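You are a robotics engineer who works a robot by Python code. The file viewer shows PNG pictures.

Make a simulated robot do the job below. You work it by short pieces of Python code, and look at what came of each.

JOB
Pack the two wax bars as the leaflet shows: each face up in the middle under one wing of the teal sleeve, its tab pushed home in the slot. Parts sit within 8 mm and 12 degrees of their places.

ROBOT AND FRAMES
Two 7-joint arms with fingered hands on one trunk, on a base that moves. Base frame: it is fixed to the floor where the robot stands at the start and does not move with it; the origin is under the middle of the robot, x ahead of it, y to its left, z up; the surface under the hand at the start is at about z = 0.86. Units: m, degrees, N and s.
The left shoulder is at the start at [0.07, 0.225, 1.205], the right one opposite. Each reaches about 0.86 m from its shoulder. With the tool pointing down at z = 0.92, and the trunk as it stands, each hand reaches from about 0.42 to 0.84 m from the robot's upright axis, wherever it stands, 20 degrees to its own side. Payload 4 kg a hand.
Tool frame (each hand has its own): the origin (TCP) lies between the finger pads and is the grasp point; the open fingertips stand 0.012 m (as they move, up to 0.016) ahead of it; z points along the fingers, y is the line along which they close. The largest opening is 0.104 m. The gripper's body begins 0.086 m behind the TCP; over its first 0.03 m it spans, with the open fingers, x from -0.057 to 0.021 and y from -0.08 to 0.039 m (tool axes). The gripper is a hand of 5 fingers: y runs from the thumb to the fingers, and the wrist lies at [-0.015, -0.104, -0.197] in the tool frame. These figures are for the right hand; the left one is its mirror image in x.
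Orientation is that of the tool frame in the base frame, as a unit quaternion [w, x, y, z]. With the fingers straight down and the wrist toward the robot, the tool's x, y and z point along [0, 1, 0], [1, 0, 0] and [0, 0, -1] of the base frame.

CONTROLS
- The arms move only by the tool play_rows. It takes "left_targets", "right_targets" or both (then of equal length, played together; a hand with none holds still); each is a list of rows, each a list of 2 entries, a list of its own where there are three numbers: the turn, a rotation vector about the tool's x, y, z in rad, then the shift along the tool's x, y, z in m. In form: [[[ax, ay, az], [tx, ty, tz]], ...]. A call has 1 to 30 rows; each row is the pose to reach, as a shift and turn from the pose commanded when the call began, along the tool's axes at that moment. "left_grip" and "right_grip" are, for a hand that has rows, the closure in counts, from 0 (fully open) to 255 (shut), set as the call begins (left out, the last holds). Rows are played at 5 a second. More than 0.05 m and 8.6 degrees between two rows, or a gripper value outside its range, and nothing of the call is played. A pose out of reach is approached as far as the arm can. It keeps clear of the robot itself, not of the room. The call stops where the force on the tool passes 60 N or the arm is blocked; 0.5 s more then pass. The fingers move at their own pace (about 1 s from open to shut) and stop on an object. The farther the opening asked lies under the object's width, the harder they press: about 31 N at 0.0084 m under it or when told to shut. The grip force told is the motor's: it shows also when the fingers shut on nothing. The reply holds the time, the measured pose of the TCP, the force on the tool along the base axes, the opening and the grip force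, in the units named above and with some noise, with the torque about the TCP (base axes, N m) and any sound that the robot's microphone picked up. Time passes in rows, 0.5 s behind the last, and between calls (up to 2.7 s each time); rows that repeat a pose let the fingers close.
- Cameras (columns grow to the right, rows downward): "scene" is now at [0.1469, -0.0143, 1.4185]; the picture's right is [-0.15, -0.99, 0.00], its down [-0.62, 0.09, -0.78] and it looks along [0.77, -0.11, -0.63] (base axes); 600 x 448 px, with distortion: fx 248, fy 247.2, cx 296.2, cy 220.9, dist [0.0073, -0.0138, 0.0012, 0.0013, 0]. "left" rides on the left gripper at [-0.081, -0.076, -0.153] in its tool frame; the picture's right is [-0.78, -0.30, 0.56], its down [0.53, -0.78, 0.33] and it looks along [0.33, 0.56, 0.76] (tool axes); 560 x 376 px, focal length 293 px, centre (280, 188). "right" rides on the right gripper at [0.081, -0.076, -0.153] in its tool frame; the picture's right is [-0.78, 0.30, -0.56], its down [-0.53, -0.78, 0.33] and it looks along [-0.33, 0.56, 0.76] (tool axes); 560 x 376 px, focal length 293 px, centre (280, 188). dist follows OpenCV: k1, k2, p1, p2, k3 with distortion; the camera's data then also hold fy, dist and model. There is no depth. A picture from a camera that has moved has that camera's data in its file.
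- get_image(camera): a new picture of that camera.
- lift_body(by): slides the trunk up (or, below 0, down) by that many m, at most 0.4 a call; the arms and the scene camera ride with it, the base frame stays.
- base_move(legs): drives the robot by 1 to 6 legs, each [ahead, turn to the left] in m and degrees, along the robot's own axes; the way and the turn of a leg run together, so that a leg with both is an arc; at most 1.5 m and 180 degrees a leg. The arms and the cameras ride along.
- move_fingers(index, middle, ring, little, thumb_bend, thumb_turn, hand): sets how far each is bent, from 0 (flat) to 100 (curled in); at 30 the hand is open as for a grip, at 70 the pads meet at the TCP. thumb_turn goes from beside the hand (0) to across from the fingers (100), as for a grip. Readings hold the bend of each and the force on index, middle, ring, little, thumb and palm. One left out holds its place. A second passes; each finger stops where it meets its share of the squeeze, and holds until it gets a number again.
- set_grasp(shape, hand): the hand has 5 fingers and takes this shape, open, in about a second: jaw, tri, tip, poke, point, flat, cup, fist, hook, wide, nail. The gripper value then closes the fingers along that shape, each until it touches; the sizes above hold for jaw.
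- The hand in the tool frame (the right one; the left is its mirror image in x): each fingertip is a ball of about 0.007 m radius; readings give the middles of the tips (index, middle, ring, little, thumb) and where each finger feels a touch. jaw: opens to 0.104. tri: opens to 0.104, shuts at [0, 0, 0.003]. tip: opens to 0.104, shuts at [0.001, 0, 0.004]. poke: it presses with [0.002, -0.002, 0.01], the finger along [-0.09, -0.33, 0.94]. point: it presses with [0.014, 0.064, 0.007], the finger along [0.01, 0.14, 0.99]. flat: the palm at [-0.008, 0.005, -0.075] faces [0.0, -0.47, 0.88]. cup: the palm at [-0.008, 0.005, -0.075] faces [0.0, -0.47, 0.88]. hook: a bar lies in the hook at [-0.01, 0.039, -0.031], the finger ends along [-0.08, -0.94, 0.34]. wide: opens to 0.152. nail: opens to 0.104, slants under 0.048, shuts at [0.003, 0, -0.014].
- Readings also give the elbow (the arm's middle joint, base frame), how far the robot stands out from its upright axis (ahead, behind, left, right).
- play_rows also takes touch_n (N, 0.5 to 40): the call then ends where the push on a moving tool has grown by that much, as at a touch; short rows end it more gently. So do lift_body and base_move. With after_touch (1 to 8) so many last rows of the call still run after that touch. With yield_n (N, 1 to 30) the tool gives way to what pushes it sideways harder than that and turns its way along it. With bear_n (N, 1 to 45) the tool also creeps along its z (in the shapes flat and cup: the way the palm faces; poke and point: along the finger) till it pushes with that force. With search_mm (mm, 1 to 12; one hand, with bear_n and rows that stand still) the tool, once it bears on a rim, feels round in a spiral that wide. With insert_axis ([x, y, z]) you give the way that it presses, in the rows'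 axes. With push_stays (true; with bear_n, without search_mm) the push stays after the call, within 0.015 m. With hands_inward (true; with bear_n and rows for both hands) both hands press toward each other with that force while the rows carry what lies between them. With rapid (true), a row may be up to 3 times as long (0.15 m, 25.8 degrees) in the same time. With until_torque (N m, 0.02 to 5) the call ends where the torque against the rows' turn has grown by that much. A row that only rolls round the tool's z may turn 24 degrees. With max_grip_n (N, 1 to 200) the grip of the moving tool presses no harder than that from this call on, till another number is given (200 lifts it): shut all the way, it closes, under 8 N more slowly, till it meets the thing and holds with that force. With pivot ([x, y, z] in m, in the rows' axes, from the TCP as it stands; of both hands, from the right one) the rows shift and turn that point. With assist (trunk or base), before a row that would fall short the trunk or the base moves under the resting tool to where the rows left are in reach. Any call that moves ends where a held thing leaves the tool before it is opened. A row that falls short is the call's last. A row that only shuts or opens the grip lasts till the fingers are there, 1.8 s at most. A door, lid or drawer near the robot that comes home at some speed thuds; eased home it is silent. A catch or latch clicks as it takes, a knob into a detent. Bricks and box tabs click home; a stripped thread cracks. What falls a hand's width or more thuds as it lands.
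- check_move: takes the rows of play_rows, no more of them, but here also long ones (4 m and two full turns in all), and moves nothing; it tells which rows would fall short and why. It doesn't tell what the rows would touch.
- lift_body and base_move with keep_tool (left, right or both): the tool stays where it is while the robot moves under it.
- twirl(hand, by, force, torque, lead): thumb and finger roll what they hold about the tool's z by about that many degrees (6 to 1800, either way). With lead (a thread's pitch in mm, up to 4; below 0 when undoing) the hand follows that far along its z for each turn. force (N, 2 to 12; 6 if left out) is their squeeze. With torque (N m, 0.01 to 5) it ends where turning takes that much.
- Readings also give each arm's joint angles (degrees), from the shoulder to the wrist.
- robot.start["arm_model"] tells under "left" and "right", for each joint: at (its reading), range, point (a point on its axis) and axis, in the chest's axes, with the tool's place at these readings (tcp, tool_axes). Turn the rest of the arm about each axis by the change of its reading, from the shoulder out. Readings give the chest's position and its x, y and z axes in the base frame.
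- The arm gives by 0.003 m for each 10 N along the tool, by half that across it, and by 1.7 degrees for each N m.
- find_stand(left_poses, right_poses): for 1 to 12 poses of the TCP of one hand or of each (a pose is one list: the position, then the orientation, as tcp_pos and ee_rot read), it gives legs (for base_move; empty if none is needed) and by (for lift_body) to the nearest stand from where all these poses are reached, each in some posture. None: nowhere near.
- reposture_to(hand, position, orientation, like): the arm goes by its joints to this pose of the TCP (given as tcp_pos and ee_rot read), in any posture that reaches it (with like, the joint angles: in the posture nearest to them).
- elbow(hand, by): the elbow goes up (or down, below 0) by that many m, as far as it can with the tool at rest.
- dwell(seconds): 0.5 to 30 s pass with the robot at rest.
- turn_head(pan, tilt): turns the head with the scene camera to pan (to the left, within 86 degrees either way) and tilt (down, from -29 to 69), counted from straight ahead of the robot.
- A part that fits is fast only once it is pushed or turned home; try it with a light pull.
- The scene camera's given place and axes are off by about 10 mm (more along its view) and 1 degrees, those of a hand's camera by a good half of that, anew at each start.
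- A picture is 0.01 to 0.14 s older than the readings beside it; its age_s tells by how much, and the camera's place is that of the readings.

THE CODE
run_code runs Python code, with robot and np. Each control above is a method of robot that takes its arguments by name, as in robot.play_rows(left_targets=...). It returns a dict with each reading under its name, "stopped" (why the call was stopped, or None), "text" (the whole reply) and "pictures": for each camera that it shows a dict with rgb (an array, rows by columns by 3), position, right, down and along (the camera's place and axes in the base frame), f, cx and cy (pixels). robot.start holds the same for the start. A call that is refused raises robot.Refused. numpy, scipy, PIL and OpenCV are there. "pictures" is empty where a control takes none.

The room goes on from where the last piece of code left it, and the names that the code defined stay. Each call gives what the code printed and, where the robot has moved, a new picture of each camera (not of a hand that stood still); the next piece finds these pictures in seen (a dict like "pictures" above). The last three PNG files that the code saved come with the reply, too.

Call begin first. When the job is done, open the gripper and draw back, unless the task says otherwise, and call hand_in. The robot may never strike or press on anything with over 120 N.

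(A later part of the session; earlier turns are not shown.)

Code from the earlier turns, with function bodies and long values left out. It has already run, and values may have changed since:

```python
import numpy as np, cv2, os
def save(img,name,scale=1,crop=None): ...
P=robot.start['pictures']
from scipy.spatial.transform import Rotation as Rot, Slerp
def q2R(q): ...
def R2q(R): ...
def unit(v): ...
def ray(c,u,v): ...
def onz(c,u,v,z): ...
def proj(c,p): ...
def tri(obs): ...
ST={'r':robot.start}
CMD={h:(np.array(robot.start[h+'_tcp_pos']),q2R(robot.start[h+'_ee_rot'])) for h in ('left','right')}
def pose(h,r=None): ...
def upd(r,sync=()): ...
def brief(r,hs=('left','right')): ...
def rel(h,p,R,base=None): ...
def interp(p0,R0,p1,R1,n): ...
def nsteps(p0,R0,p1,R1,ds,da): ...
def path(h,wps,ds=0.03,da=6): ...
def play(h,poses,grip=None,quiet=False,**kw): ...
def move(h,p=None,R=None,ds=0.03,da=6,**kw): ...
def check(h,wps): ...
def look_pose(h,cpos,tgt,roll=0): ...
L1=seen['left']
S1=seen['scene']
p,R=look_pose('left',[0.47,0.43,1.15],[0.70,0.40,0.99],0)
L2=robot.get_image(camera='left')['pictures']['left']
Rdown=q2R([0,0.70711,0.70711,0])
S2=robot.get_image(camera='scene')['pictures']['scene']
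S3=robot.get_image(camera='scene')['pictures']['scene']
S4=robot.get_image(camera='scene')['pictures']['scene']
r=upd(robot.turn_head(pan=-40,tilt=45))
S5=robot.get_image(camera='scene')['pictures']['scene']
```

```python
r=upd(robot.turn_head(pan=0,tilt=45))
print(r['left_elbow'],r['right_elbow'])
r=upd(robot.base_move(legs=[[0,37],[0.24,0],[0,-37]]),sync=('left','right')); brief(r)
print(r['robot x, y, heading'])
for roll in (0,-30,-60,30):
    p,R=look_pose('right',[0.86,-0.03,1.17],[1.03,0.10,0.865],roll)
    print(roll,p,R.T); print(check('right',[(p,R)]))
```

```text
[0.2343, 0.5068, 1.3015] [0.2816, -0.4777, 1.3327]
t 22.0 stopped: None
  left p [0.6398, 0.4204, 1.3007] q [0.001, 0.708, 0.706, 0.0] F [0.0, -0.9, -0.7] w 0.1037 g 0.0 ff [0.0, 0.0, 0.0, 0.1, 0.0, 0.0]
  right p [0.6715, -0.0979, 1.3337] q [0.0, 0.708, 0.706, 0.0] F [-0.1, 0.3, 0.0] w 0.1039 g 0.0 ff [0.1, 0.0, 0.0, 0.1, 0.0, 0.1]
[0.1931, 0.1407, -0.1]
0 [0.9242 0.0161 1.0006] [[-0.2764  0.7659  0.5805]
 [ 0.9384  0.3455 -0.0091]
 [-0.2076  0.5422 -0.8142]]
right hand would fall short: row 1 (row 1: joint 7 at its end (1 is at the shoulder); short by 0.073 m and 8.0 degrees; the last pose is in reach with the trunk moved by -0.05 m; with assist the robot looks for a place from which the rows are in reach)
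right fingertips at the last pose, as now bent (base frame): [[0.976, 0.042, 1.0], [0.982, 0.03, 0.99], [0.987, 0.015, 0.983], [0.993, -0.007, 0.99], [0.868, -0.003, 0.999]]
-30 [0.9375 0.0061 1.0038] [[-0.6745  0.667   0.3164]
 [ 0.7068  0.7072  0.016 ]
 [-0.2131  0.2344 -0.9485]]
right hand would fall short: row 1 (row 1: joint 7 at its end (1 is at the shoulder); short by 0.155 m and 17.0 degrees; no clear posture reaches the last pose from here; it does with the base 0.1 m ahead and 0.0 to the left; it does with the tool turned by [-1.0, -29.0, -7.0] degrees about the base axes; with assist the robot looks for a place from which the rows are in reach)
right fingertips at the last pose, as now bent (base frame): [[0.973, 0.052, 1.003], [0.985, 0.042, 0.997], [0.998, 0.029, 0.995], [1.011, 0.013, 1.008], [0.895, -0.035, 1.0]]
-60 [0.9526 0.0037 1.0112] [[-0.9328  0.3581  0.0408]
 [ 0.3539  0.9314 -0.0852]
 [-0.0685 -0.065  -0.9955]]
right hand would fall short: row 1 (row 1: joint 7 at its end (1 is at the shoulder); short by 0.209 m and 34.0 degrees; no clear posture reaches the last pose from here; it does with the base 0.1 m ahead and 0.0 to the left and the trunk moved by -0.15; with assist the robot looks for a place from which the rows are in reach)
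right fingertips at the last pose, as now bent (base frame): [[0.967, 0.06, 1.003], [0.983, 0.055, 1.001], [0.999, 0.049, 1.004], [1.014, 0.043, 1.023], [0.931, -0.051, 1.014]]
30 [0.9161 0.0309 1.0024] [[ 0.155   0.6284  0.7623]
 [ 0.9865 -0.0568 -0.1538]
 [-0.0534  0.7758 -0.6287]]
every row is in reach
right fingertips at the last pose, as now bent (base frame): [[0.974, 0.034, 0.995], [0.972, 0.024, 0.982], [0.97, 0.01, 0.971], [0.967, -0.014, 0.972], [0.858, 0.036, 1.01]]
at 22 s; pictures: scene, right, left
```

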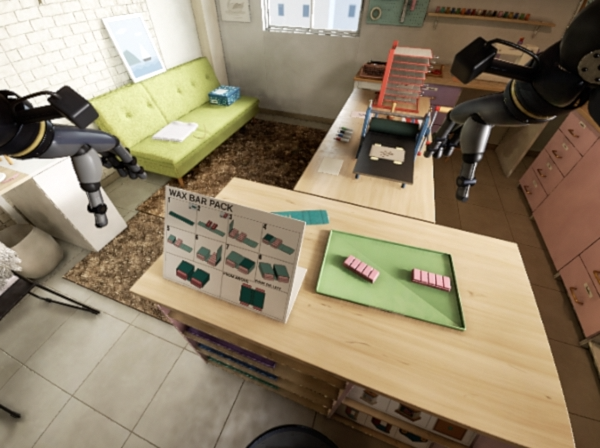

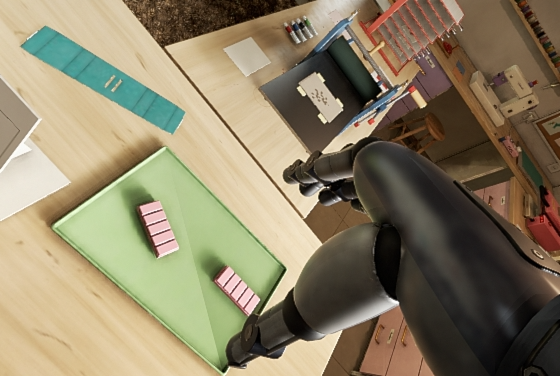

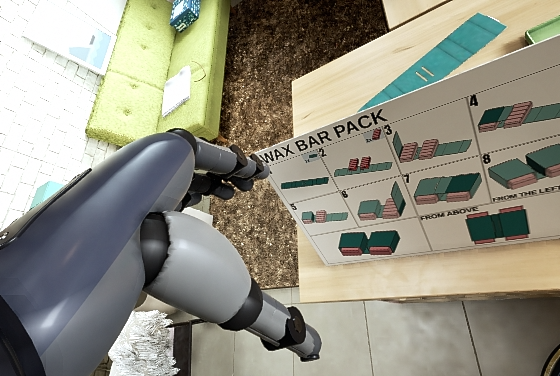

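```python
R3=seen['right'];L3=seen['left'];S6=seen['scene']
save(R3['rgb'],'a.png',6,(10,10,200,150))
save(L3['rgb'],'b.png',6,(340,0,520,125))
AM=robot.start['arm_model']
def fk(h,q,chest=None):
    m=AM[h]; T=np.eye(4); pts=[]
    for i in range(7):
        a=unit(m['axis'][i]);pt=np.array(m['point'][i])
        pts.append(T[:3,:3]@pt+T[:3,3])
        Ri=Rot.from_rotvec(a*np.radians(q[i]-m['at'][i])).as_matrix()
        Ti=np.eye(4);Ti[:3,:3]=Ri;Ti[:3,3]=pt-Ri@pt;T=T@Ti
    p=T[:3,:3]@np.array(m['tcp'])+T[:3,3];R=T[:3,:3]@np.array(m['tool_axes']).T
    cp,cR=chest or (np.array(ST['r']['chest position']),np.array(ST['r']['chest axes']).T)
    return cp+cR@p,cR@R,np.array([cp+cR@x for x in pts])
for h in ('left','right'):
    print(fk(h,ST['r'][h+'_joint angles'])[0],ST['r'][h+'_tcp_pos'],ST['r'][h+'_joint angles'])
from scipy.optimize import least_squares
def ik(h,p,R,q0=None,chest=None,w=0.0002):
    q0=np.array(ST['r'][h+'_joint angles'] if q0 is None else q0,float)
    rg=np.array(AM[h]['range'])
    def f(q):
        pp,RR,_=fk(h,q,chest)
        return np.r_[(pp-p)*10,Rot.from_matrix(RR@R.T).as_rotvec()*2,(q-q0)*w]
    s=least_squares(f,np.clip(q0,rg[:,0]+2,rg[:,1]-2),bounds=(rg[:,0]+1,rg[:,1]-1))
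    pp,RR,pts=fk(h,s.x,chest)
    return s.x,np.linalg.norm(pp-p),np.degrees(Rot.from_matrix(RR@R.T).magnitude()),pts
print(ik('right',*pose('right'),q0=[70,40,-30,115,60,-107,45]))
```

```text
[0.6408 0.4212 1.3025] [0.6398, 0.4204, 1.3007] [65.7, 60.1, -28.4, 128.0, 71.1, -108.4, 49.4]
[ 0.672  -0.0984  1.3342] [0.6715, -0.0979, 1.3337] [80.3, 52.2, -41.2, 120.2, -109.7, 110.1, -127.4]
(array([  76.4019,   49.1168,  -35.7434,  120.3568,   67.5172, -114.    ,   51.2196]), np.float64(2.588400341537856e-06), np.float64(0.0010299573208790596), array([[ 0.2614, -0.0121,  1.3564],
       [ 0.2613, -0.0821,  1.3564],
       [ 0.3242, -0.157 ,  1.3411],
       [ 0.4835, -0.324 ,  1.3192],
       [ 0.5219, -0.2627,  1.3898],
       [ 0.567 , -0.1126,  1.5309],
       [ 0.6001, -0.1127,  1.487 ]]))
at 22 s; pictures: a.png, b.png
```

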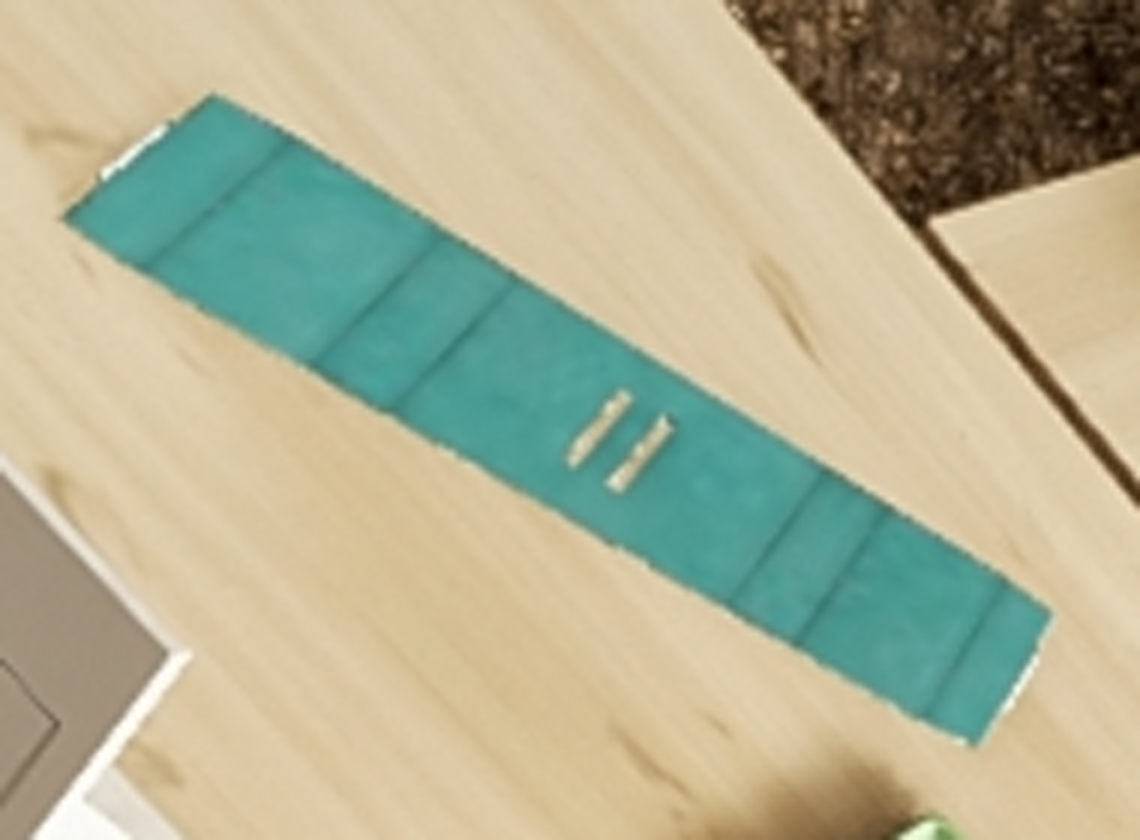

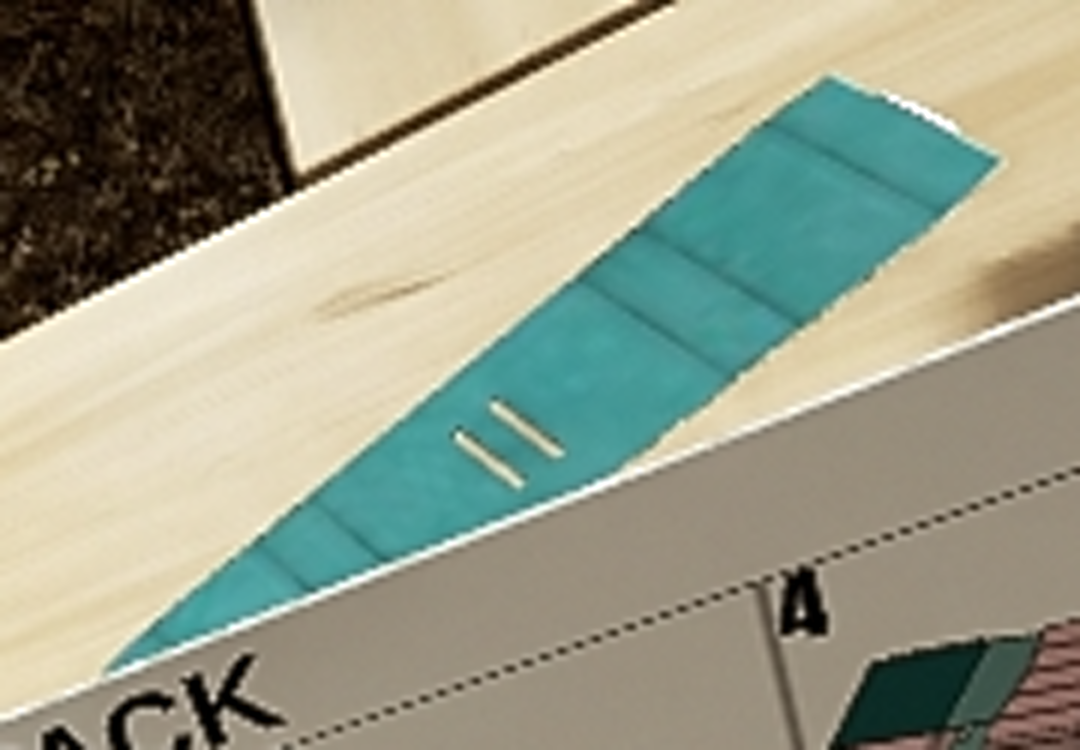

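```python
def px(x,y,scale,x0,y0): return (x+0.5)/scale-0.5+x0,(y+0.5)/scale-0.5+y0
a=lambda x,y:(R3,)+px(x,y,6,10,10)
b=lambda x,y:(L3,)+px(x,y,6,340,0)
prs=dict(endR_far=((1053,615),(830,75)),endR_near=((975,748),(1002,160)),c3R_far=((1003,585),(768,123)),c3R_near=((925,717),(942,213)),c2R_far=((888,510),(640,228)),c2R_near=((797,645),(800,323)),c1R_far=((822,468),(582,278)),c1R_near=((733,607),(735,378)),sRf=((668,418),(492,402)),sRn=((612,490),(562,456)),sLf=((625,394),(457,436)),sLn=((570,464),(522,488)),c1L_far=((515,282),(315,500)),c2L_far=((447,235),(257,540)))
for k,(u,v) in prs.items():
    print(k,tri([a(*u),b(*v)]),onz(*a(*u),0.865))
for k,u in dict(endL_far=(214,93),endL_near=(62,217),c3L_far=(290,143),c3L_near=(143,268),c2Ln=(312,367),c1Ln=(390,410)).items(): print(k,onz(*a(*u),0.865))
```

```text
endR_far (array([1.0676, 0.0225, 0.8759]), [array([ 0.4, -0.8]), array([0.6, 0.7])]) [1.0736 0.0228 0.865 ]
endR_near (array([0.9934, 0.0163, 0.8762]), [array([ 0.5, -0.9]), array([0.8, 0.8])]) [0.998  0.0165 0.865 ]
c3R_far (array([1.0675, 0.0443, 0.8742]), [array([ 0.5, -1. ]), array([0.8, 0.9])]) [1.0714 0.0447 0.865 ]
c3R_near (array([0.9925, 0.0368, 0.8742]), [array([ 0.3, -0.5]), array([0.4, 0.4])]) [0.9971 0.0374 0.865 ]
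c2R_far (array([1.0653, 0.0935, 0.873 ]), [array([ 0.4, -0.8]), array([0.5, 0.6])]) [1.069  0.0945 0.865 ]
c2R_near (array([0.9887, 0.0863, 0.8735]), [array([ 0.3, -0.7]), array([0.5, 0.5])]) [0.9923 0.0874 0.865 ]
c1R_far (array([1.0593, 0.1192, 0.8776]), [array([ 0.3, -0.5]), array([0.3, 0.4])]) [1.0673 0.1217 0.865 ]
c1R_near (array([0.987 , 0.1104, 0.8723]), [array([ 0.2, -0.4]), array([0.2, 0.3])]) [0.9908 0.1118 0.865 ]
sRf (array([1.0381, 0.1676, 0.876 ]), [array([ 0.2, -0.4]), array([0.3, 0.3])]) [1.045  0.1706 0.865 ]
sRn (array([0.9999, 0.1641, 0.8741]), [array([ 0.3, -0.7]), array([0.5, 0.5])]) [1.0041 0.1664 0.865 ]
sLf (array([1.0367, 0.1831, 0.8744]), [array([ 0.1, -0.2]), array([0.1, 0.2])]) [1.0429 0.186  0.865 ]
sLn (array([1.0002, 0.1796, 0.8722]), [array([ 0.3, -0.6]), array([0.4, 0.4])]) [1.0034 0.1815 0.865 ]
c1L_far (array([1.0509, 0.2328, 0.8746]), [array([ 0.3, -0.6]), array([0.4, 0.4])]) [1.0564 0.2362 0.865 ]
c2L_far (array([1.0511, 0.2574, 0.8747]), [array([ 0.3, -0.8]), array([0.5, 0.5])]) [1.0563 0.2611 0.865 ]
endL_far [1.0493 0.3366 0.865 ]
endL_near [0.9741 0.3301 0.865 ]
c3L_far [1.0502 0.3118 0.865 ]
c3L_near [0.9746 0.3058 0.865 ]
c2Ln [0.9782 0.2545 0.865 ]
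c1Ln [0.9809 0.2302 0.865 ]
at 22 s; pictures: none, as the robot has not moved
```

```python
p=np.array([0.80,-0.15,1.28]);R=Rot.from_euler('y',-15,degrees=True).as_matrix()@Rdown
q,e1,e2,pts=ik('right',p,R,q0=[60,35,-25,100,45,-95,30]);print(q,e1,e2,pts[3])
try:
    r=upd(robot.reposture_to(hand='right',position=p.tolist(),orientation=R2q(R),like=q.tolist()),sync=('left','right'));brief(r);print(r['right_joint angles'],r['right_elbow'])
except robot.Refused as e: print(e)
```

```text
[ 54.3981  43.3467 -22.2308 108.8764  40.6224 -91.4858  28.8078] 1.4992501030969134e-06 0.0006322488798183186 [ 0.4713 -0.3031  1.2286]
t 26.8 stopped: None
  left p [0.6397, 0.4208, 1.3005] q [0.001, 0.708, 0.706, 0.0] F [-0.1, 0.4, -0.5] w 0.1037 g 0.0 ff [0.0, 0.0, 0.0, 0.0, 0.0, 0.0]
  right p [0.8006, -0.1493, 1.2788] q [0.093, 0.702, 0.7, 0.092] F [0.2, -0.1, -0.8] w 0.1039 g 0.1 ff [0.1, 0.1, 0.0, 0.0, 0.1, 0.0]
[68.5, 56.5, -45.4, 108.8, 50.7, -79.7, 40.7] [0.4443, -0.3512, 1.2963]
at 27 s; pictures: scene, right
```

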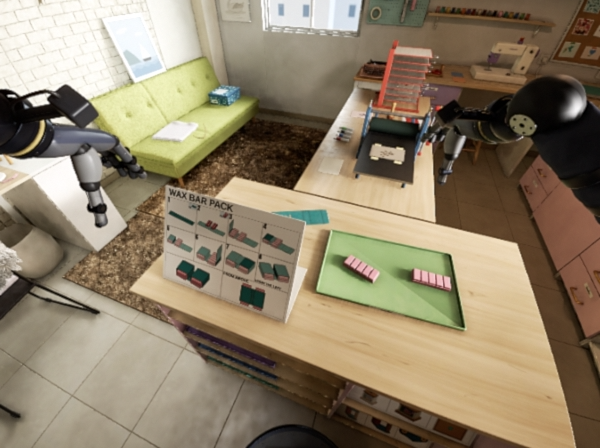

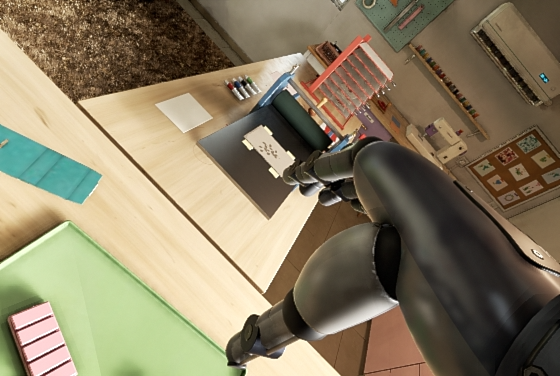

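```python
def Rz(a): return Rot.from_euler('z',a,degrees=True).as_matrix()
def Ry(a): return Rot.from_euler('y',a,degrees=True).as_matrix()
def Rx(a): return Rot.from_euler('x',a,degrees=True).as_matrix()
r=upd(robot.lift_body(by=-0.10),sync=('left','right'))
wps=[([0.96,-0.04,1.05],Rz(10)@Ry(-5)@Rdown),([0.98,-0.02,0.96],Rz(10)@Rdown)]
print(check('right',wps))
for p,R in wps: print(ik('right',np.array(p),R))
```

```text
every row is in reach
right fingertips at the last pose, as now bent (base frame): [[1.037, -0.003, 0.956], [1.04, -0.02, 0.955], [1.043, -0.037, 0.959], [1.044, -0.052, 0.978], [0.922, -0.03, 0.957]]
(array([ 72.9489,  22.4601, -55.3562,  56.6179,  48.9941, -62.779 ,  17.3786]), np.float64(1.4362258403245859e-05), np.float64(0.0036190452457808683), array([[ 0.2611, -0.0116,  1.2564],
       [ 0.2611, -0.0816,  1.2564],
       [ 0.3485, -0.1196,  1.2296],
       [ 0.5619, -0.1926,  1.1761],
       [ 0.6584, -0.1653,  1.1893],
       [ 0.8432, -0.0758,  1.2374],
       [ 0.8794, -0.0694,  1.1965]]))
(array([ 72.1761,   9.7406, -54.6272,  31.2071,  49.4468, -53.5425,   7.1425]), np.float64(4.2045880589933215e-05), np.float64(0.010359961243527714), array([[ 0.2611, -0.0116,  1.2564],
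       [ 0.2611, -0.0816,  1.2564],
       [ 0.3539, -0.0985,  1.2265],
       [ 0.5768, -0.1215,  1.1671],
       [ 0.6767, -0.1101,  1.1559],
       [ 0.8797, -0.0529,  1.1572],
       [ 0.9123, -0.0472,  1.1133]]))
at 29 s; pictures: scene, right, left
```

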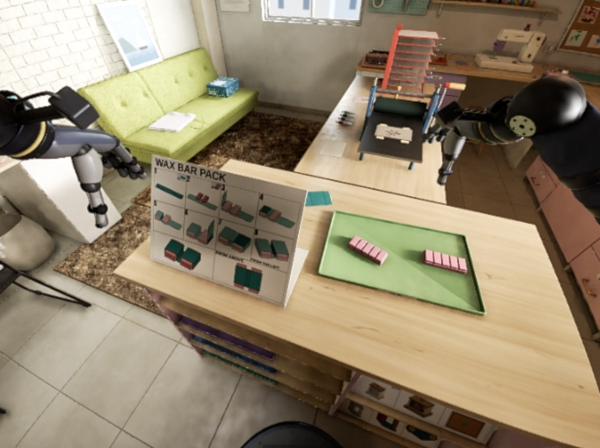

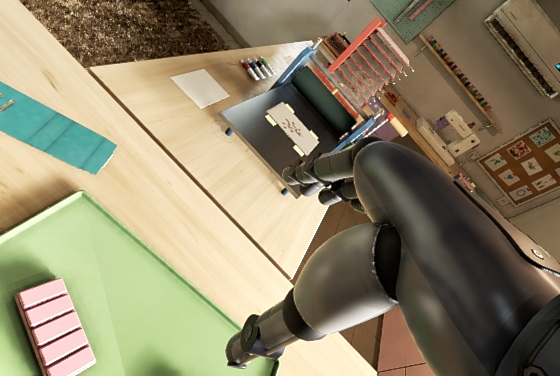

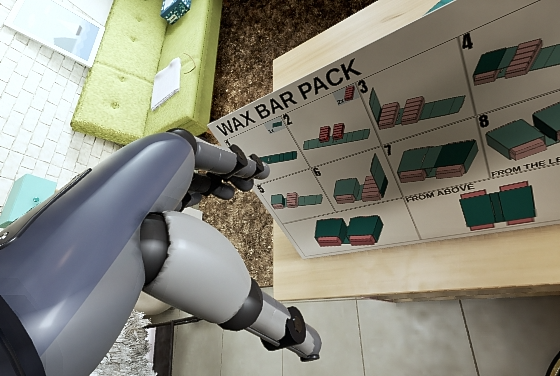

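```python
R4=seen['right']
r=move('right',*wps[0]); R5=robot.get_image(camera='right')['pictures']['right']
r=move('right',[0.98,-0.02,0.93],Rz(10)@Ry(-8)@Rdown,ds=0.02); R6=robot.get_image(camera='right')['pictures']['right']
save(R5['rgb'],'a.png',3,(0,0,330,300))
save(R6['rgb'],'b.png',3,(0,0,330,300))
```

```text
t 30.8 stopped: None
  right p [0.9622, -0.0407, 1.0467] q [0.029, 0.642, 0.766, 0.032] F [-0.3, -0.7, 0.5] w 0.1039 g 0.1 ff [0.1, 0.0, 0.2, 0.0, 0.0, 0.0]
t 32.7 stopped: None
  right p [0.9797, -0.0208, 0.9287] q [0.046, 0.64, 0.765, 0.051] F [0.9, -0.3, 0.6] w 0.1039 g 0.0 ff [0.0, 0.0, 0.1, 0.1, 0.1, 0.0]
at 33 s; pictures: scene, right, a.png, b.png
```

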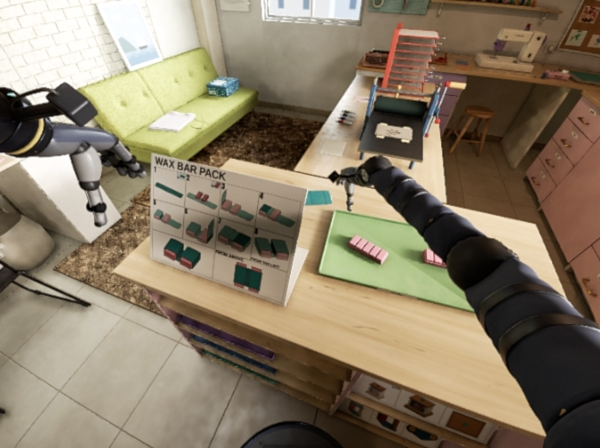

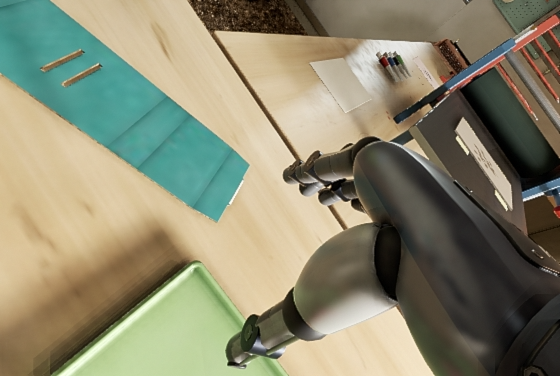

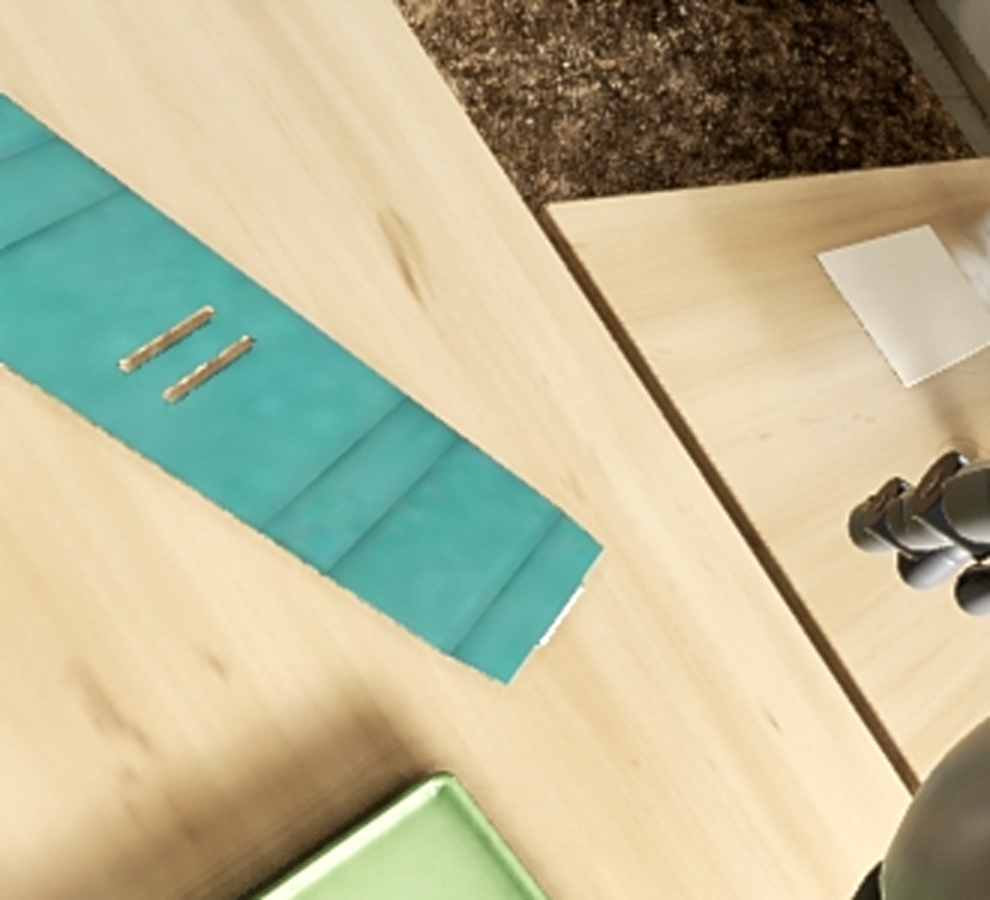

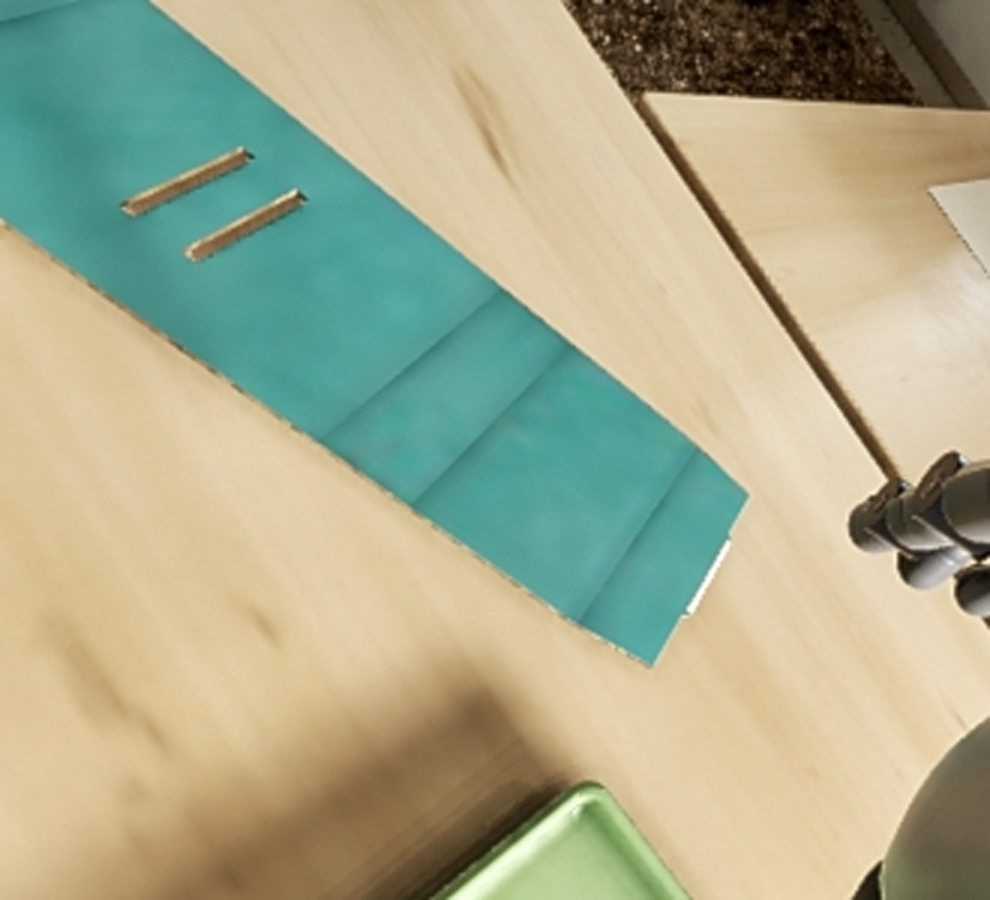

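```python
a5=lambda x,y:(R5,)+px(x,y,3,0,0)
a6=lambda x,y:(R6,)+px(x,y,3,0,0)
prs=dict(endR_far=((1053,615),(603,547),(749,495)),endR_near=((975,748),(508,685),(654,666)),c3R_far=((1003,585),(560,515),(698,448)),c3R_near=((925,717),(452,655),(580,623)),c2R_far=((888,510),(458,437),(570,345)),c2R_near=((797,645),(328,573),(412,505)),c1R_far=((822,468),(412,400),(505,291)),c1R_near=((733,607),(260,530),(318,441)),sRf=((668,418),(252,340),(302,195)),sRn=((612,490),(168,399),(190,257)),sLf=((625,394),(212,311),(248,153)),sLn=((570,464),(124,367),(126,210)))
for k,(u,v,w) in prs.items(): print(k,tri([a(*u),a5(*v),a6(*w)]))
S7=seen['scene']
ZT=0.868
def NL(p): return np.array([0.936*p[0]-0.353*p[1],0.353*p[0]+0.936*p[1]])
for nm,c,u,v,z in [('tray bl',R6,197,261,ZT+.012),('tray bl',R3,165,147,ZT+.012),('tray fl',R3,52,227,ZT+.012),('tray br',R3,287,268,ZT+.012),('tray fr',R3,222,374,ZT+.012),('tab br',R3,340,263,ZT),('far edge',R3,140,20,ZT),('far edge',R6,188,0,ZT),('far edge',R6,345,226,ZT),('tab bl',L3,292,80,ZT),('tab fl',L3,300,302,ZT),('front',L3,559,296,ZT),('S tab br',S6,516,243,ZT),('S tab fl',S6,130,288,ZT),('S tray br',S6,450,254,ZT+.012),('S tray fr',S6,465,328,ZT+.012),('S tray fl',S6,316,291,ZT+.012),('S tray bl',S6,330,231,ZT+.012),('S tab fr',S3,459,237,ZT),('S tab br',S3,480,83,ZT)]:
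    p=onz(c,u,v,z);print(nm,p,NL(p))
```

```text
endR_far (array([1.0702, 0.0202, 0.8721]), [array([ 1.2, -0. ]), array([-2. ,  0.6]), array([-0.4, -1.1])])
endR_near (array([0.9971, 0.0132, 0.8722]), [array([ 2. , -0.4]), array([-2.8,  0.5]), array([-1.9,  0.2])])
c3R_far (array([1.0665, 0.0416, 0.8751]), [array([ 1.4, -0.2]), array([-2. ,  0.6]), array([-0.8, -0.6])])
c3R_near (array([0.995 , 0.0346, 0.8706]), [array([1.3, 0.1]), array([-1.7, -0.1]), array([-1.3, -0.5])])
c2R_far (array([1.0715, 0.0919, 0.865 ]), [array([1.5, 0. ]), array([-0.9,  0.2]), array([-2.6, -0.9])])
c2R_near (array([0.9989, 0.0862, 0.856 ]), [array([1.3, 0.5]), array([-0.5, -1. ]), array([-2.9, -0.3])])
c1R_far (array([1.0787, 0.1193, 0.8544]), [array([2.6, 0.5]), array([-1.9, -1.4]), array([-3.9, -0.1])])
c1R_near (array([0.9971, 0.112 , 0.8551]), [array([0.8, 0.5]), array([ 0.2, -1.2]), array([-2.3, -0.1])])
sRf (array([1.0588, 0.1733, 0.8477]), [array([1.4, 0.4]), array([-0. , -1.9]), array([-3.6,  1. ])])
sRn (array([1.0201, 0.1711, 0.8437]), [array([ 1.2, -0.1]), array([ 0.2, -1.7]), array([-3.9,  2. ])])
sLf (array([1.0572, 0.1897, 0.8476]), [array([1.3, 0.1]), array([-0.1, -1.7]), array([-3.6,  1.3])])
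sLn (array([1.0178, 0.1868, 0.8459]), [array([ 0.9, -0.2]), array([ 0.2, -1.3]), array([-3.2,  1.9])])
tray bl [0.9592 0.0092 0.88  ] [0.8946 0.3472]
tray bl [0.9499 0.0118 0.88  ] [0.8849 0.3463]
tray fl [0.7031 0.0793 0.88  ] [0.6301 0.3224]
tray br [ 0.8475 -0.3773  0.88  ] [ 0.9265 -0.054 ]
tray fr [ 0.5968 -0.308   0.88  ] [ 0.6674 -0.0776]
tab br [ 0.9464 -0.5487  0.868 ] [ 1.0796 -0.1795]
far edge [1.2283 0.2354 0.868 ] [1.0666 0.6539]
far edge [1.2089 0.1917 0.868 ] [1.0639 0.6062]
far edge [ 1.1035 -0.1095  0.868 ] [1.0715 0.287 ]
tab bl [1.3003 0.4301 0.868 ] [1.0652 0.8616]
tab fl [0.7118 0.6474 0.868 ] [0.4378 0.8572]
front [0.5584 0.2534 0.868 ] [0.4333 0.4343]
S tab br [ 0.9097 -0.6531  0.868 ] [ 1.082  -0.2902]
S tab fl [0.7308 0.6576 0.868 ] [0.4519 0.8735]
S tray br [ 0.8513 -0.382   0.88  ] [ 0.9317 -0.0571]
S tray fr [ 0.6017 -0.3129  0.88  ] [ 0.6737 -0.0805]
S tray fl [0.7125 0.082  0.88  ] [0.6379 0.3283]
S tray bl [0.9585 0.0154 0.88  ] [0.8917 0.3528]
S tab fr [ 0.3194 -0.4505  0.868 ] [ 0.458  -0.3089]
S tab br [ 0.9096 -0.6692  0.868 ] [ 1.0876 -0.3053]
at 33 s; pictures: none, as the robot has not moved
```

```python
VIEWS={'right':[],'left':[]}
def snap(h,wait=0.5,keep=True):
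    r=upd(robot.dwell(seconds=wait))
    r=robot.get_image(camera=h); c=dict(r['pictures'][h])
    rr=r if (h+'_tcp_pos') in r else ST['r']
    if h!='scene':
        c['tp'],c['tR']=pose(h,rr); c['tips']=np.array(rr[h+'_fingertips']); c['h']=h
        if keep: VIEWS[h].append(c)
    return c
c=snap('right')
print(c['tR'].T@(c['position']-c['tp']), c['tR'].T@np.stack([c['right'],c['down'],c['along']],1))
vs=[([0.92,-0.10,1.02],Rz(10)@Rdown),([0.80,-0.14,0.98],Rdown),([0.76,-0.20,1.0],Rz(40)@Rdown),([0.76,-0.10,1.02],Rz(-40)@Rdown),([0.72,-0.30,0.98],Rz(-10)@Rdown),([0.70,-0.22,1.08],Rz(0)@Ry(15)@Rdown),([0.72,-0.25,1.05],Rz(10)@Rx(20)@Rdown)]
print(check('right',vs))
```

```text
[ 0.0805 -0.0762 -0.1524] [[-0.7777 -0.5343 -0.3313]
 [ 0.2961 -0.7762  0.5567]
 [-0.5545  0.3349  0.7619]]
every row is in reach
right fingertips at the last pose, as now bent (base frame): [[0.777, -0.234, 1.048], [0.781, -0.249, 1.041], [0.784, -0.266, 1.039], [0.786, -0.287, 1.052], [0.663, -0.26, 1.047]]
at 33 s; pictures: scene
```

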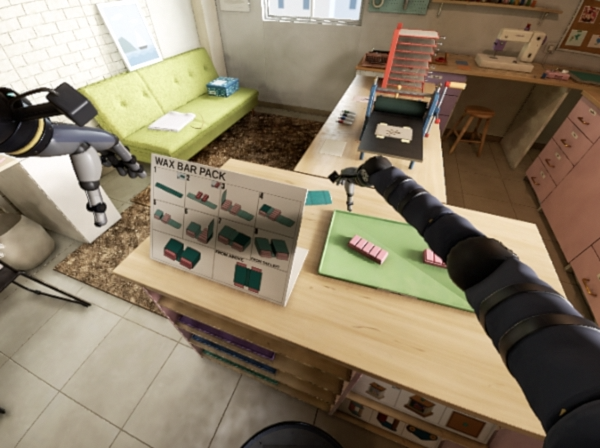

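```python
vs[3]=([0.76,-0.16,1.02],Rz(-35)@Rdown)
for p,R in vs:
    r=move('right',p,R,quiet=True)
    if r['stopped']: print(r['text']);break
    c=snap('right'); print(c['tp'],c['tR'].T@(c['position']-c['tp']))
V=VIEWS['right']
save(np.vstack([np.hstack([V[1]['rgb'],V[2]['rgb']]),np.hstack([V[3]['rgb'],V[4]['rgb']])]),'a.png',1.3)
save(np.vstack([np.hstack([V[5]['rgb'],V[6]['rgb']]),np.hstack([V[7]['rgb'],V[0]['rgb']])]),'b.png',1.3)
```

```text
[ 0.9197 -0.0992  1.0171] [ 0.0826 -0.0769 -0.1527]
[ 0.8017 -0.1386  0.9769] [ 0.0793 -0.0787 -0.1518]
[ 0.762  -0.2     0.9993] [ 0.083  -0.0778 -0.1507]
[ 0.7614 -0.1605  1.019 ] [ 0.0814 -0.0794 -0.1511]
[ 0.7229 -0.3008  0.9802] [ 0.0818 -0.0774 -0.152 ]
[ 0.7035 -0.2186  1.0783] [ 0.0811 -0.0767 -0.1513]
[ 0.7214 -0.2508  1.0497] [ 0.0796 -0.0764 -0.1493]
at 49 s; pictures: scene, right, a.png, b.png
```

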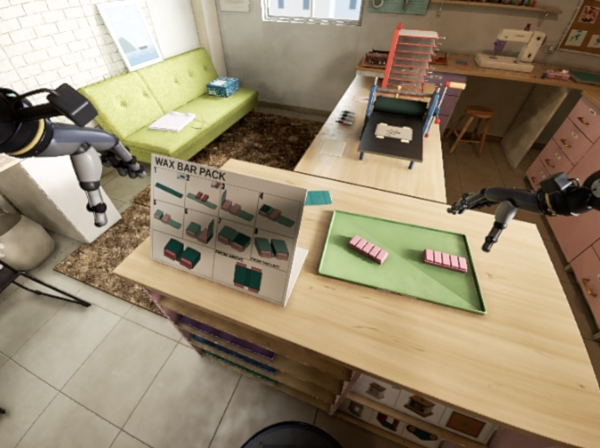

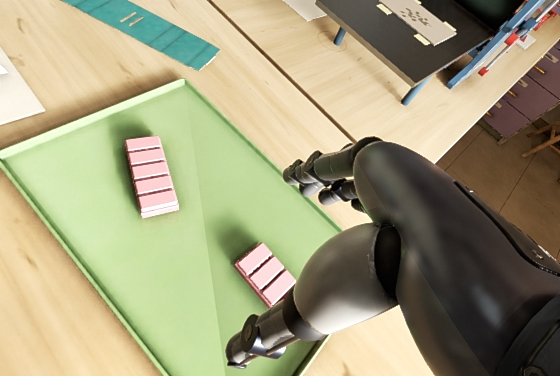

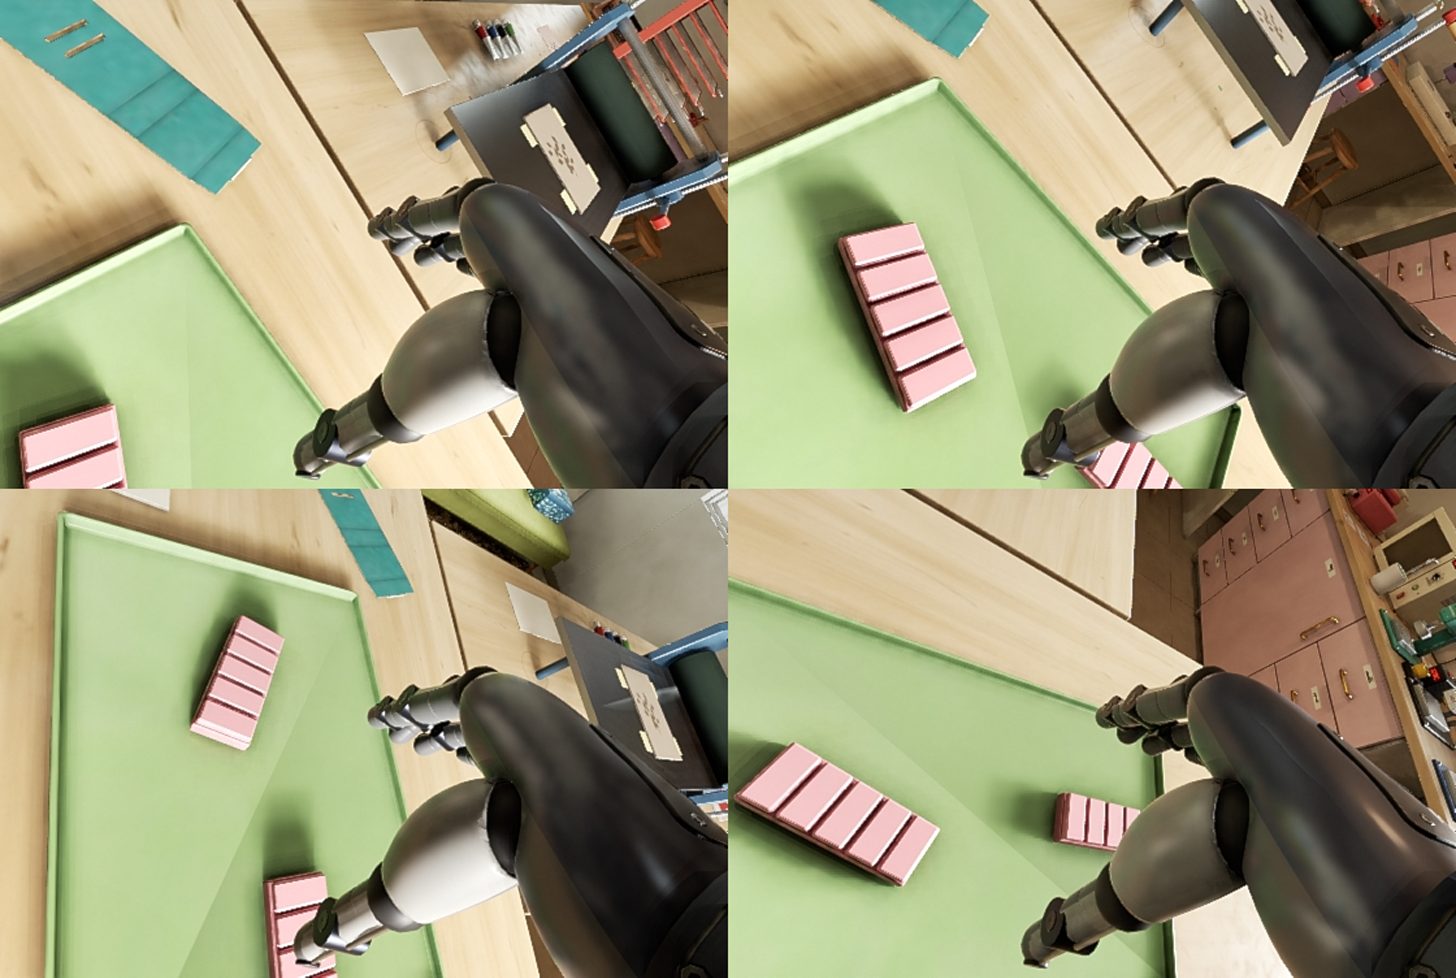

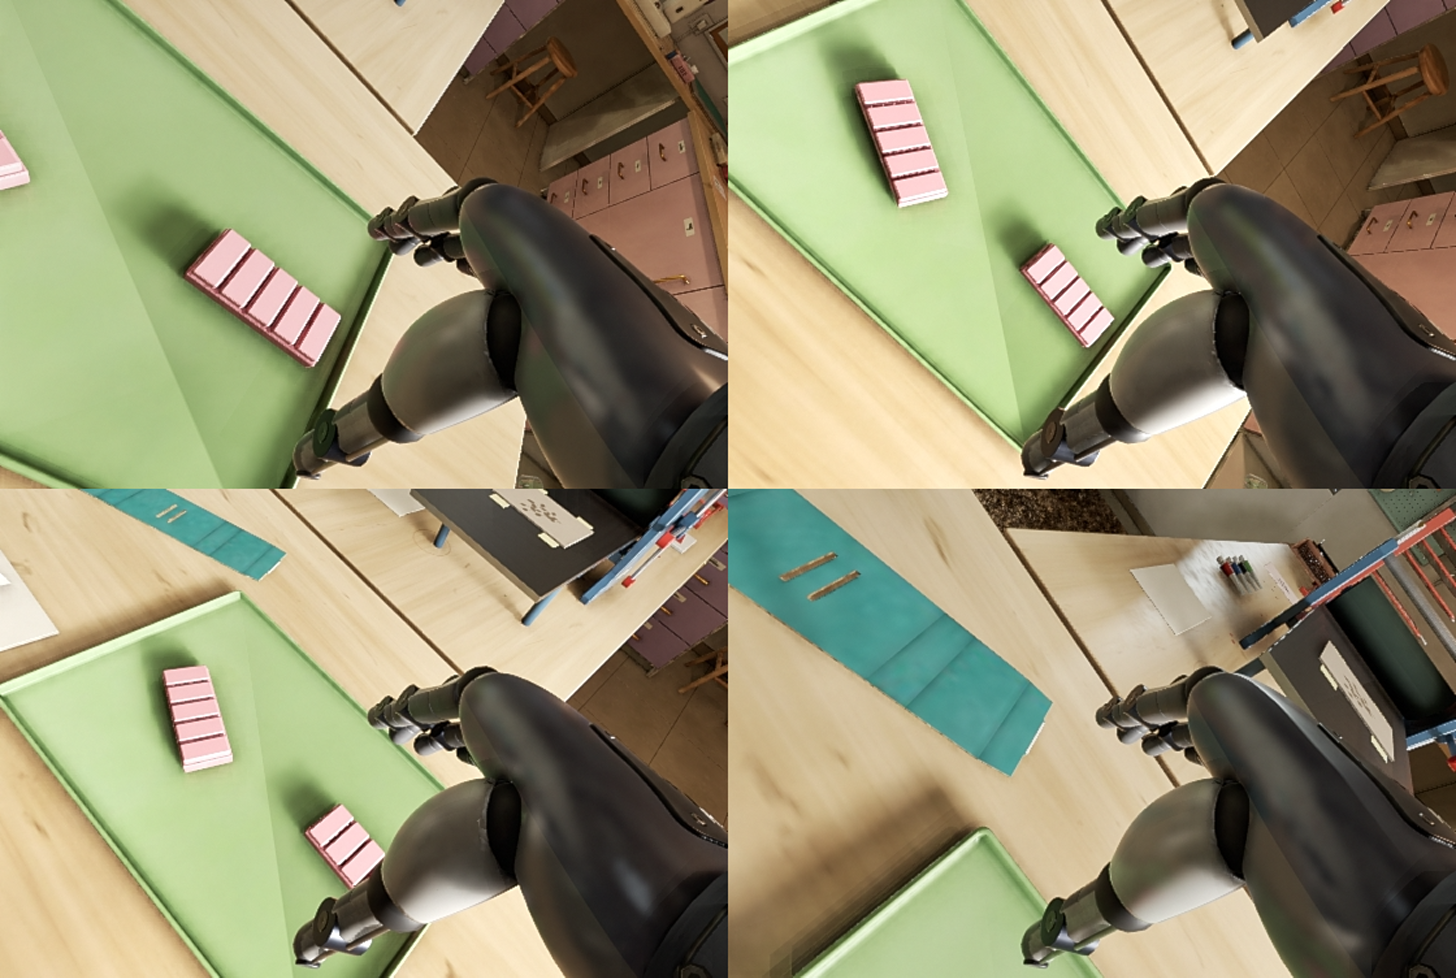

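```python
for i in range(4):
    r=robot.get_image(camera='right');c=r['pictures']['right'];print(c['position'],c['along'],r.get('right_tcp_pos'),r.get('right_ee_rot'))
def handmask(h):
    m=np.full((376,560),255,np.uint8)
    poly=np.array([(275,160),(370,128),(440,150),(560,235),(560,376),(215,376),(215,335),(290,270),(330,215),(280,200)])
    if h=='left': poly=np.stack([560-poly[:,0],poly[:,1]],1)
    cv2.fillPoly(m,[poly],0);return m
sift=cv2.SIFT_create(contrastThreshold=0.012)
def feats(c):
    if 'kp' not in c:
        g=cv2.resize(cv2.cvtColor(c['rgb'],cv2.COLOR_RGB2GRAY),None,fx=2,fy=2,interpolation=cv2.INTER_CUBIC)
        m=cv2.resize(handmask(c['h']),None,fx=2,fy=2,interpolation=cv2.INTER_NEAREST)
        k,d=sift.detectAndCompute(g,m)
        c['kp']=(np.array([x.pt for x in k])-0.25+0.5)/2-0.5;c['des']=d
    return c['kp'],c['des']
def camM(c): return np.stack([c['right'],c['down'],c['along']],1)
def corr(c,x):
    M=camM(c); M=Rot.from_matrix(M).as_matrix()
    M2=M@Rot.from_rotvec(x[:3]).as_matrix()
    d=dict(c); d['position']=np.array(c['position'])+M@x[3:6]; d['right'],d['down'],d['along']=M2.T
    if len(x)>6: d['f']=c['f']*(1+x[6])
    d['cx']=c['cx']-0.5; d['cy']=c['cy']-0.5
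    return d
def rays(c,uv):
    v=np.c_[(uv[:,0]-c['cx'])/c['f'],(uv[:,1]-c['cy'])/c['f'],np.ones(len(uv))]@camM(c).T
    return v/np.linalg.norm(v,axis=1,keepdims=True)
def epi(c1,c2,u1,u2):
    d1,d2=rays(c1,u1),rays(c2,u2);b=unit(c2['position']-c1['position'])
    n1=np.cross(b,d1);n2=np.cross(b,d2)
    return (n1*d2).sum(1)/np.sqrt((n1**2).sum(1)+(n2**2).sum(1))*c1['f']
def matches(V):
    out=[];bf=cv2.BFMatcher()
    for i in range(len(V)):
        for j in range(i+1,len(V)):
            k1,d1=feats(V[i]);k2,d2=feats(V[j])
            ms=[m for m,n in bf.knnMatch(d1,d2,k=2) if m.distance<0.72*n.distance]
            if len(ms)<6: continue
            u1=k1[[m.queryIdx for m in ms]];u2=k2[[m.trainIdx for m in ms]]
            ok=np.abs(epi(V[i],V[j],u1,u2))<7
            if ok.sum()>=6: out.append((i,j,u1[ok],u2[ok]))
    return out
def calib(V,M,usef=False):
    def f(x):
        C=[corr(c,x) for c in V]
        return np.r_[np.concatenate([epi(C[i],C[j],a,b) for i,j,a,b in M]),x[:3]/0.012*0.5,x[3:6]/0.006*0.5]
    s=least_squares(f,np.zeros(7 if usef else 6),loss='soft_l1',f_scale=0.4,x_scale=0.01)
    print('med0',np.median(np.abs(f(s.x*0))),'med',np.median(np.abs(s.fun)),s.x,np.sqrt(np.diag(np.linalg.inv(s.jac.T@s.jac)))*0.5)
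    return s.x
V=VIEWS['right'];M=matches(V);print([(i,j,len(a)) for i,j,a,b in M])
XR=calib(V,M);calib(V,M,True)
```

```text
[ 0.6428 -0.241   1.2176] [ 0.5538  0.047  -0.8313] None None
[ 0.6428 -0.241   1.2176] [ 0.5538  0.047  -0.8313] None None
[ 0.6428 -0.241   1.2176] [ 0.5538  0.047  -0.8313] None None
[ 0.6428 -0.241   1.2176] [ 0.5538  0.047  -0.8313] None None
[(0, 1, 63), (0, 2, 18), (0, 3, 21), (0, 7, 20), (1, 2, 71), (1, 3, 35), (1, 6, 12), (1, 7, 50), (2, 3, 46), (2, 4, 28), (2, 5, 47), (2, 6, 44), (2, 7, 34), (3, 4, 23), (3, 6, 32), (3, 7, 99), (4, 5, 38), (4, 6, 48), (4, 7, 12), (5, 6, 80), (5, 7, 30), (6, 7, 67)]
med0 0.7376013755798971 med 0.5073402816246211 [ 0.0035  0.0121 -0.008  -0.0037 -0.0009 -0.0002] [0.0008 0.0011 0.0009 0.0007 0.0005 0.0008]
med0 0.7376013755798971 med 0.509121585743654 [ 0.0035  0.0121 -0.008  -0.0036 -0.0009 -0.0001 -0.0001] [0.0009 0.0011 0.0009 0.0007 0.0005 0.0009 0.0023]
at 49 s; pictures: none, as the robot has not moved
```

```python
for i in range(6):
    c=snap('right',keep=False);print(c['position'],c['along'],c['tp'],fk('right',ST['r']['right_joint angles'])[0],ST['r']['chest position'])
print(CMD['right'][0])
```

```text
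[ 0.6427 -0.2408  1.2178] [ 0.5538  0.0468 -0.8313] [ 0.7213 -0.2507  1.0498] [ 0.7225 -0.2493  1.0499] [0.1916, 0.1437, 1.254]
[ 0.6427 -0.2408  1.2178] [ 0.5538  0.0467 -0.8313] [ 0.7213 -0.2507  1.0498] [ 0.7225 -0.2493  1.0499] [0.1916, 0.1437, 1.254]
[ 0.6427 -0.2408  1.2178] [ 0.5537  0.0467 -0.8314] [ 0.7213 -0.2506  1.0498] [ 0.7225 -0.2492  1.0499] [0.1916, 0.1438, 1.254]
[ 0.6427 -0.2408  1.2178] [ 0.5537  0.0467 -0.8314] [ 0.7213 -0.2506  1.0498] [ 0.7225 -0.2492  1.0499] [0.1916, 0.1438, 1.254]
[ 0.6427 -0.2408  1.2178] [ 0.5537  0.0467 -0.8314] [ 0.7213 -0.2506  1.0498] [ 0.7225 -0.2492  1.0499] [0.1916, 0.1438, 1.254]
[ 0.6428 -0.2408  1.2178] [ 0.5537  0.0467 -0.8314] [ 0.7213 -0.2506  1.0498] [ 0.7225 -0.2492  1.0499] [0.1916, 0.1438, 1.254]
[ 0.72 -0.25  1.05]
at 52 s; pictures: scene
```

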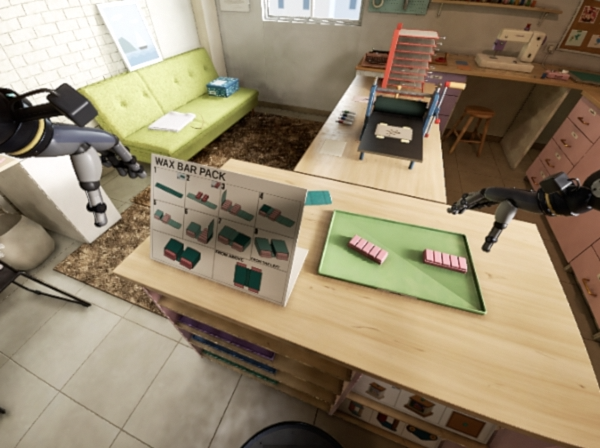

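```python
def nomcam(h,V):
    t=np.mean([c['tR'].T@(c['position']-c['tp']) for c in V],0)
    R=Rot.from_matrix([c['tR'].T@camM(c) for c in V]).mean().as_matrix()
    return t,R
t,Rc=nomcam('right',V);print(t,Rc)
print([np.round(np.degrees(Rot.from_matrix(Rc.T@c['tR'].T@camM(c)).as_rotvec()),2) for c in V])
def alt(c,w,wr):
    d=dict(c);d['position']=w*(c['tp']+c['tR']@t)+(1-w)*c['position']
    Mx=Rot.from_matrix([c['tR']@Rc,camM(c)]).mean([wr+1e-9,1-wr+1e-9]).as_matrix();d['right'],d['down'],d['along']=Mx.T;return d
for w,wr in ((0,0),(1,1),(.5,.5),(1,0),(0,1)):
    print(w,wr);calib([alt(c,w,wr) for c in V],M)
```

```text
[ 0.0812 -0.0774 -0.1514] [[-0.776  -0.5354 -0.3335]
 [ 0.2961 -0.776   0.5569]
 [-0.557   0.3333  0.7607]]
[array([ 0.04, -0.14,  0.1 ]), array([-0.13, -0.02,  0.01]), array([-0.05, -0.  , -0.07]), array([0.01, 0.14, 0.06]), array([ 0.2 ,  0.05, -0.03]), array([ 0.02,  0.03, -0.06]), array([-0.12, -0.03,  0.03]), array([ 0.04, -0.03, -0.05])]
0 0
med0 0.7376013756892646 med 0.5073402673265609 [ 0.0035  0.0121 -0.008  -0.0037 -0.0009 -0.0002] [0.0008 0.0011 0.0009 0.0007 0.0005 0.0008]
1 1
med0 0.6671910699412993 med 0.3733262550834596 [ 0.0014  0.0096 -0.0055  0.0003 -0.0028  0.0003] [0.0008 0.0009 0.0007 0.0006 0.0004 0.0006]
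0.5 0.5
med0 0.7270691926098076 med 0.3899098803774963 [ 0.0028  0.0111 -0.0067 -0.0017 -0.0018  0.0004] [0.0008 0.001  0.0007 0.0006 0.0004 0.0007]
1 0
med0 0.7952549033187544 med 0.42063270983961776 [ 0.0014  0.0054 -0.0067  0.0043 -0.0048 -0.0038] [0.0009 0.001  0.0007 0.0007 0.0004 0.0007]
0 1
med0 0.8345032203438273 med 0.607492888277273 [ 0.0043  0.0162 -0.0068 -0.0081  0.0013  0.0039] [0.0008 0.0012 0.0009 0.0008 0.0005 0.0008]
at 52 s; pictures: none, as the robot has not moved
```

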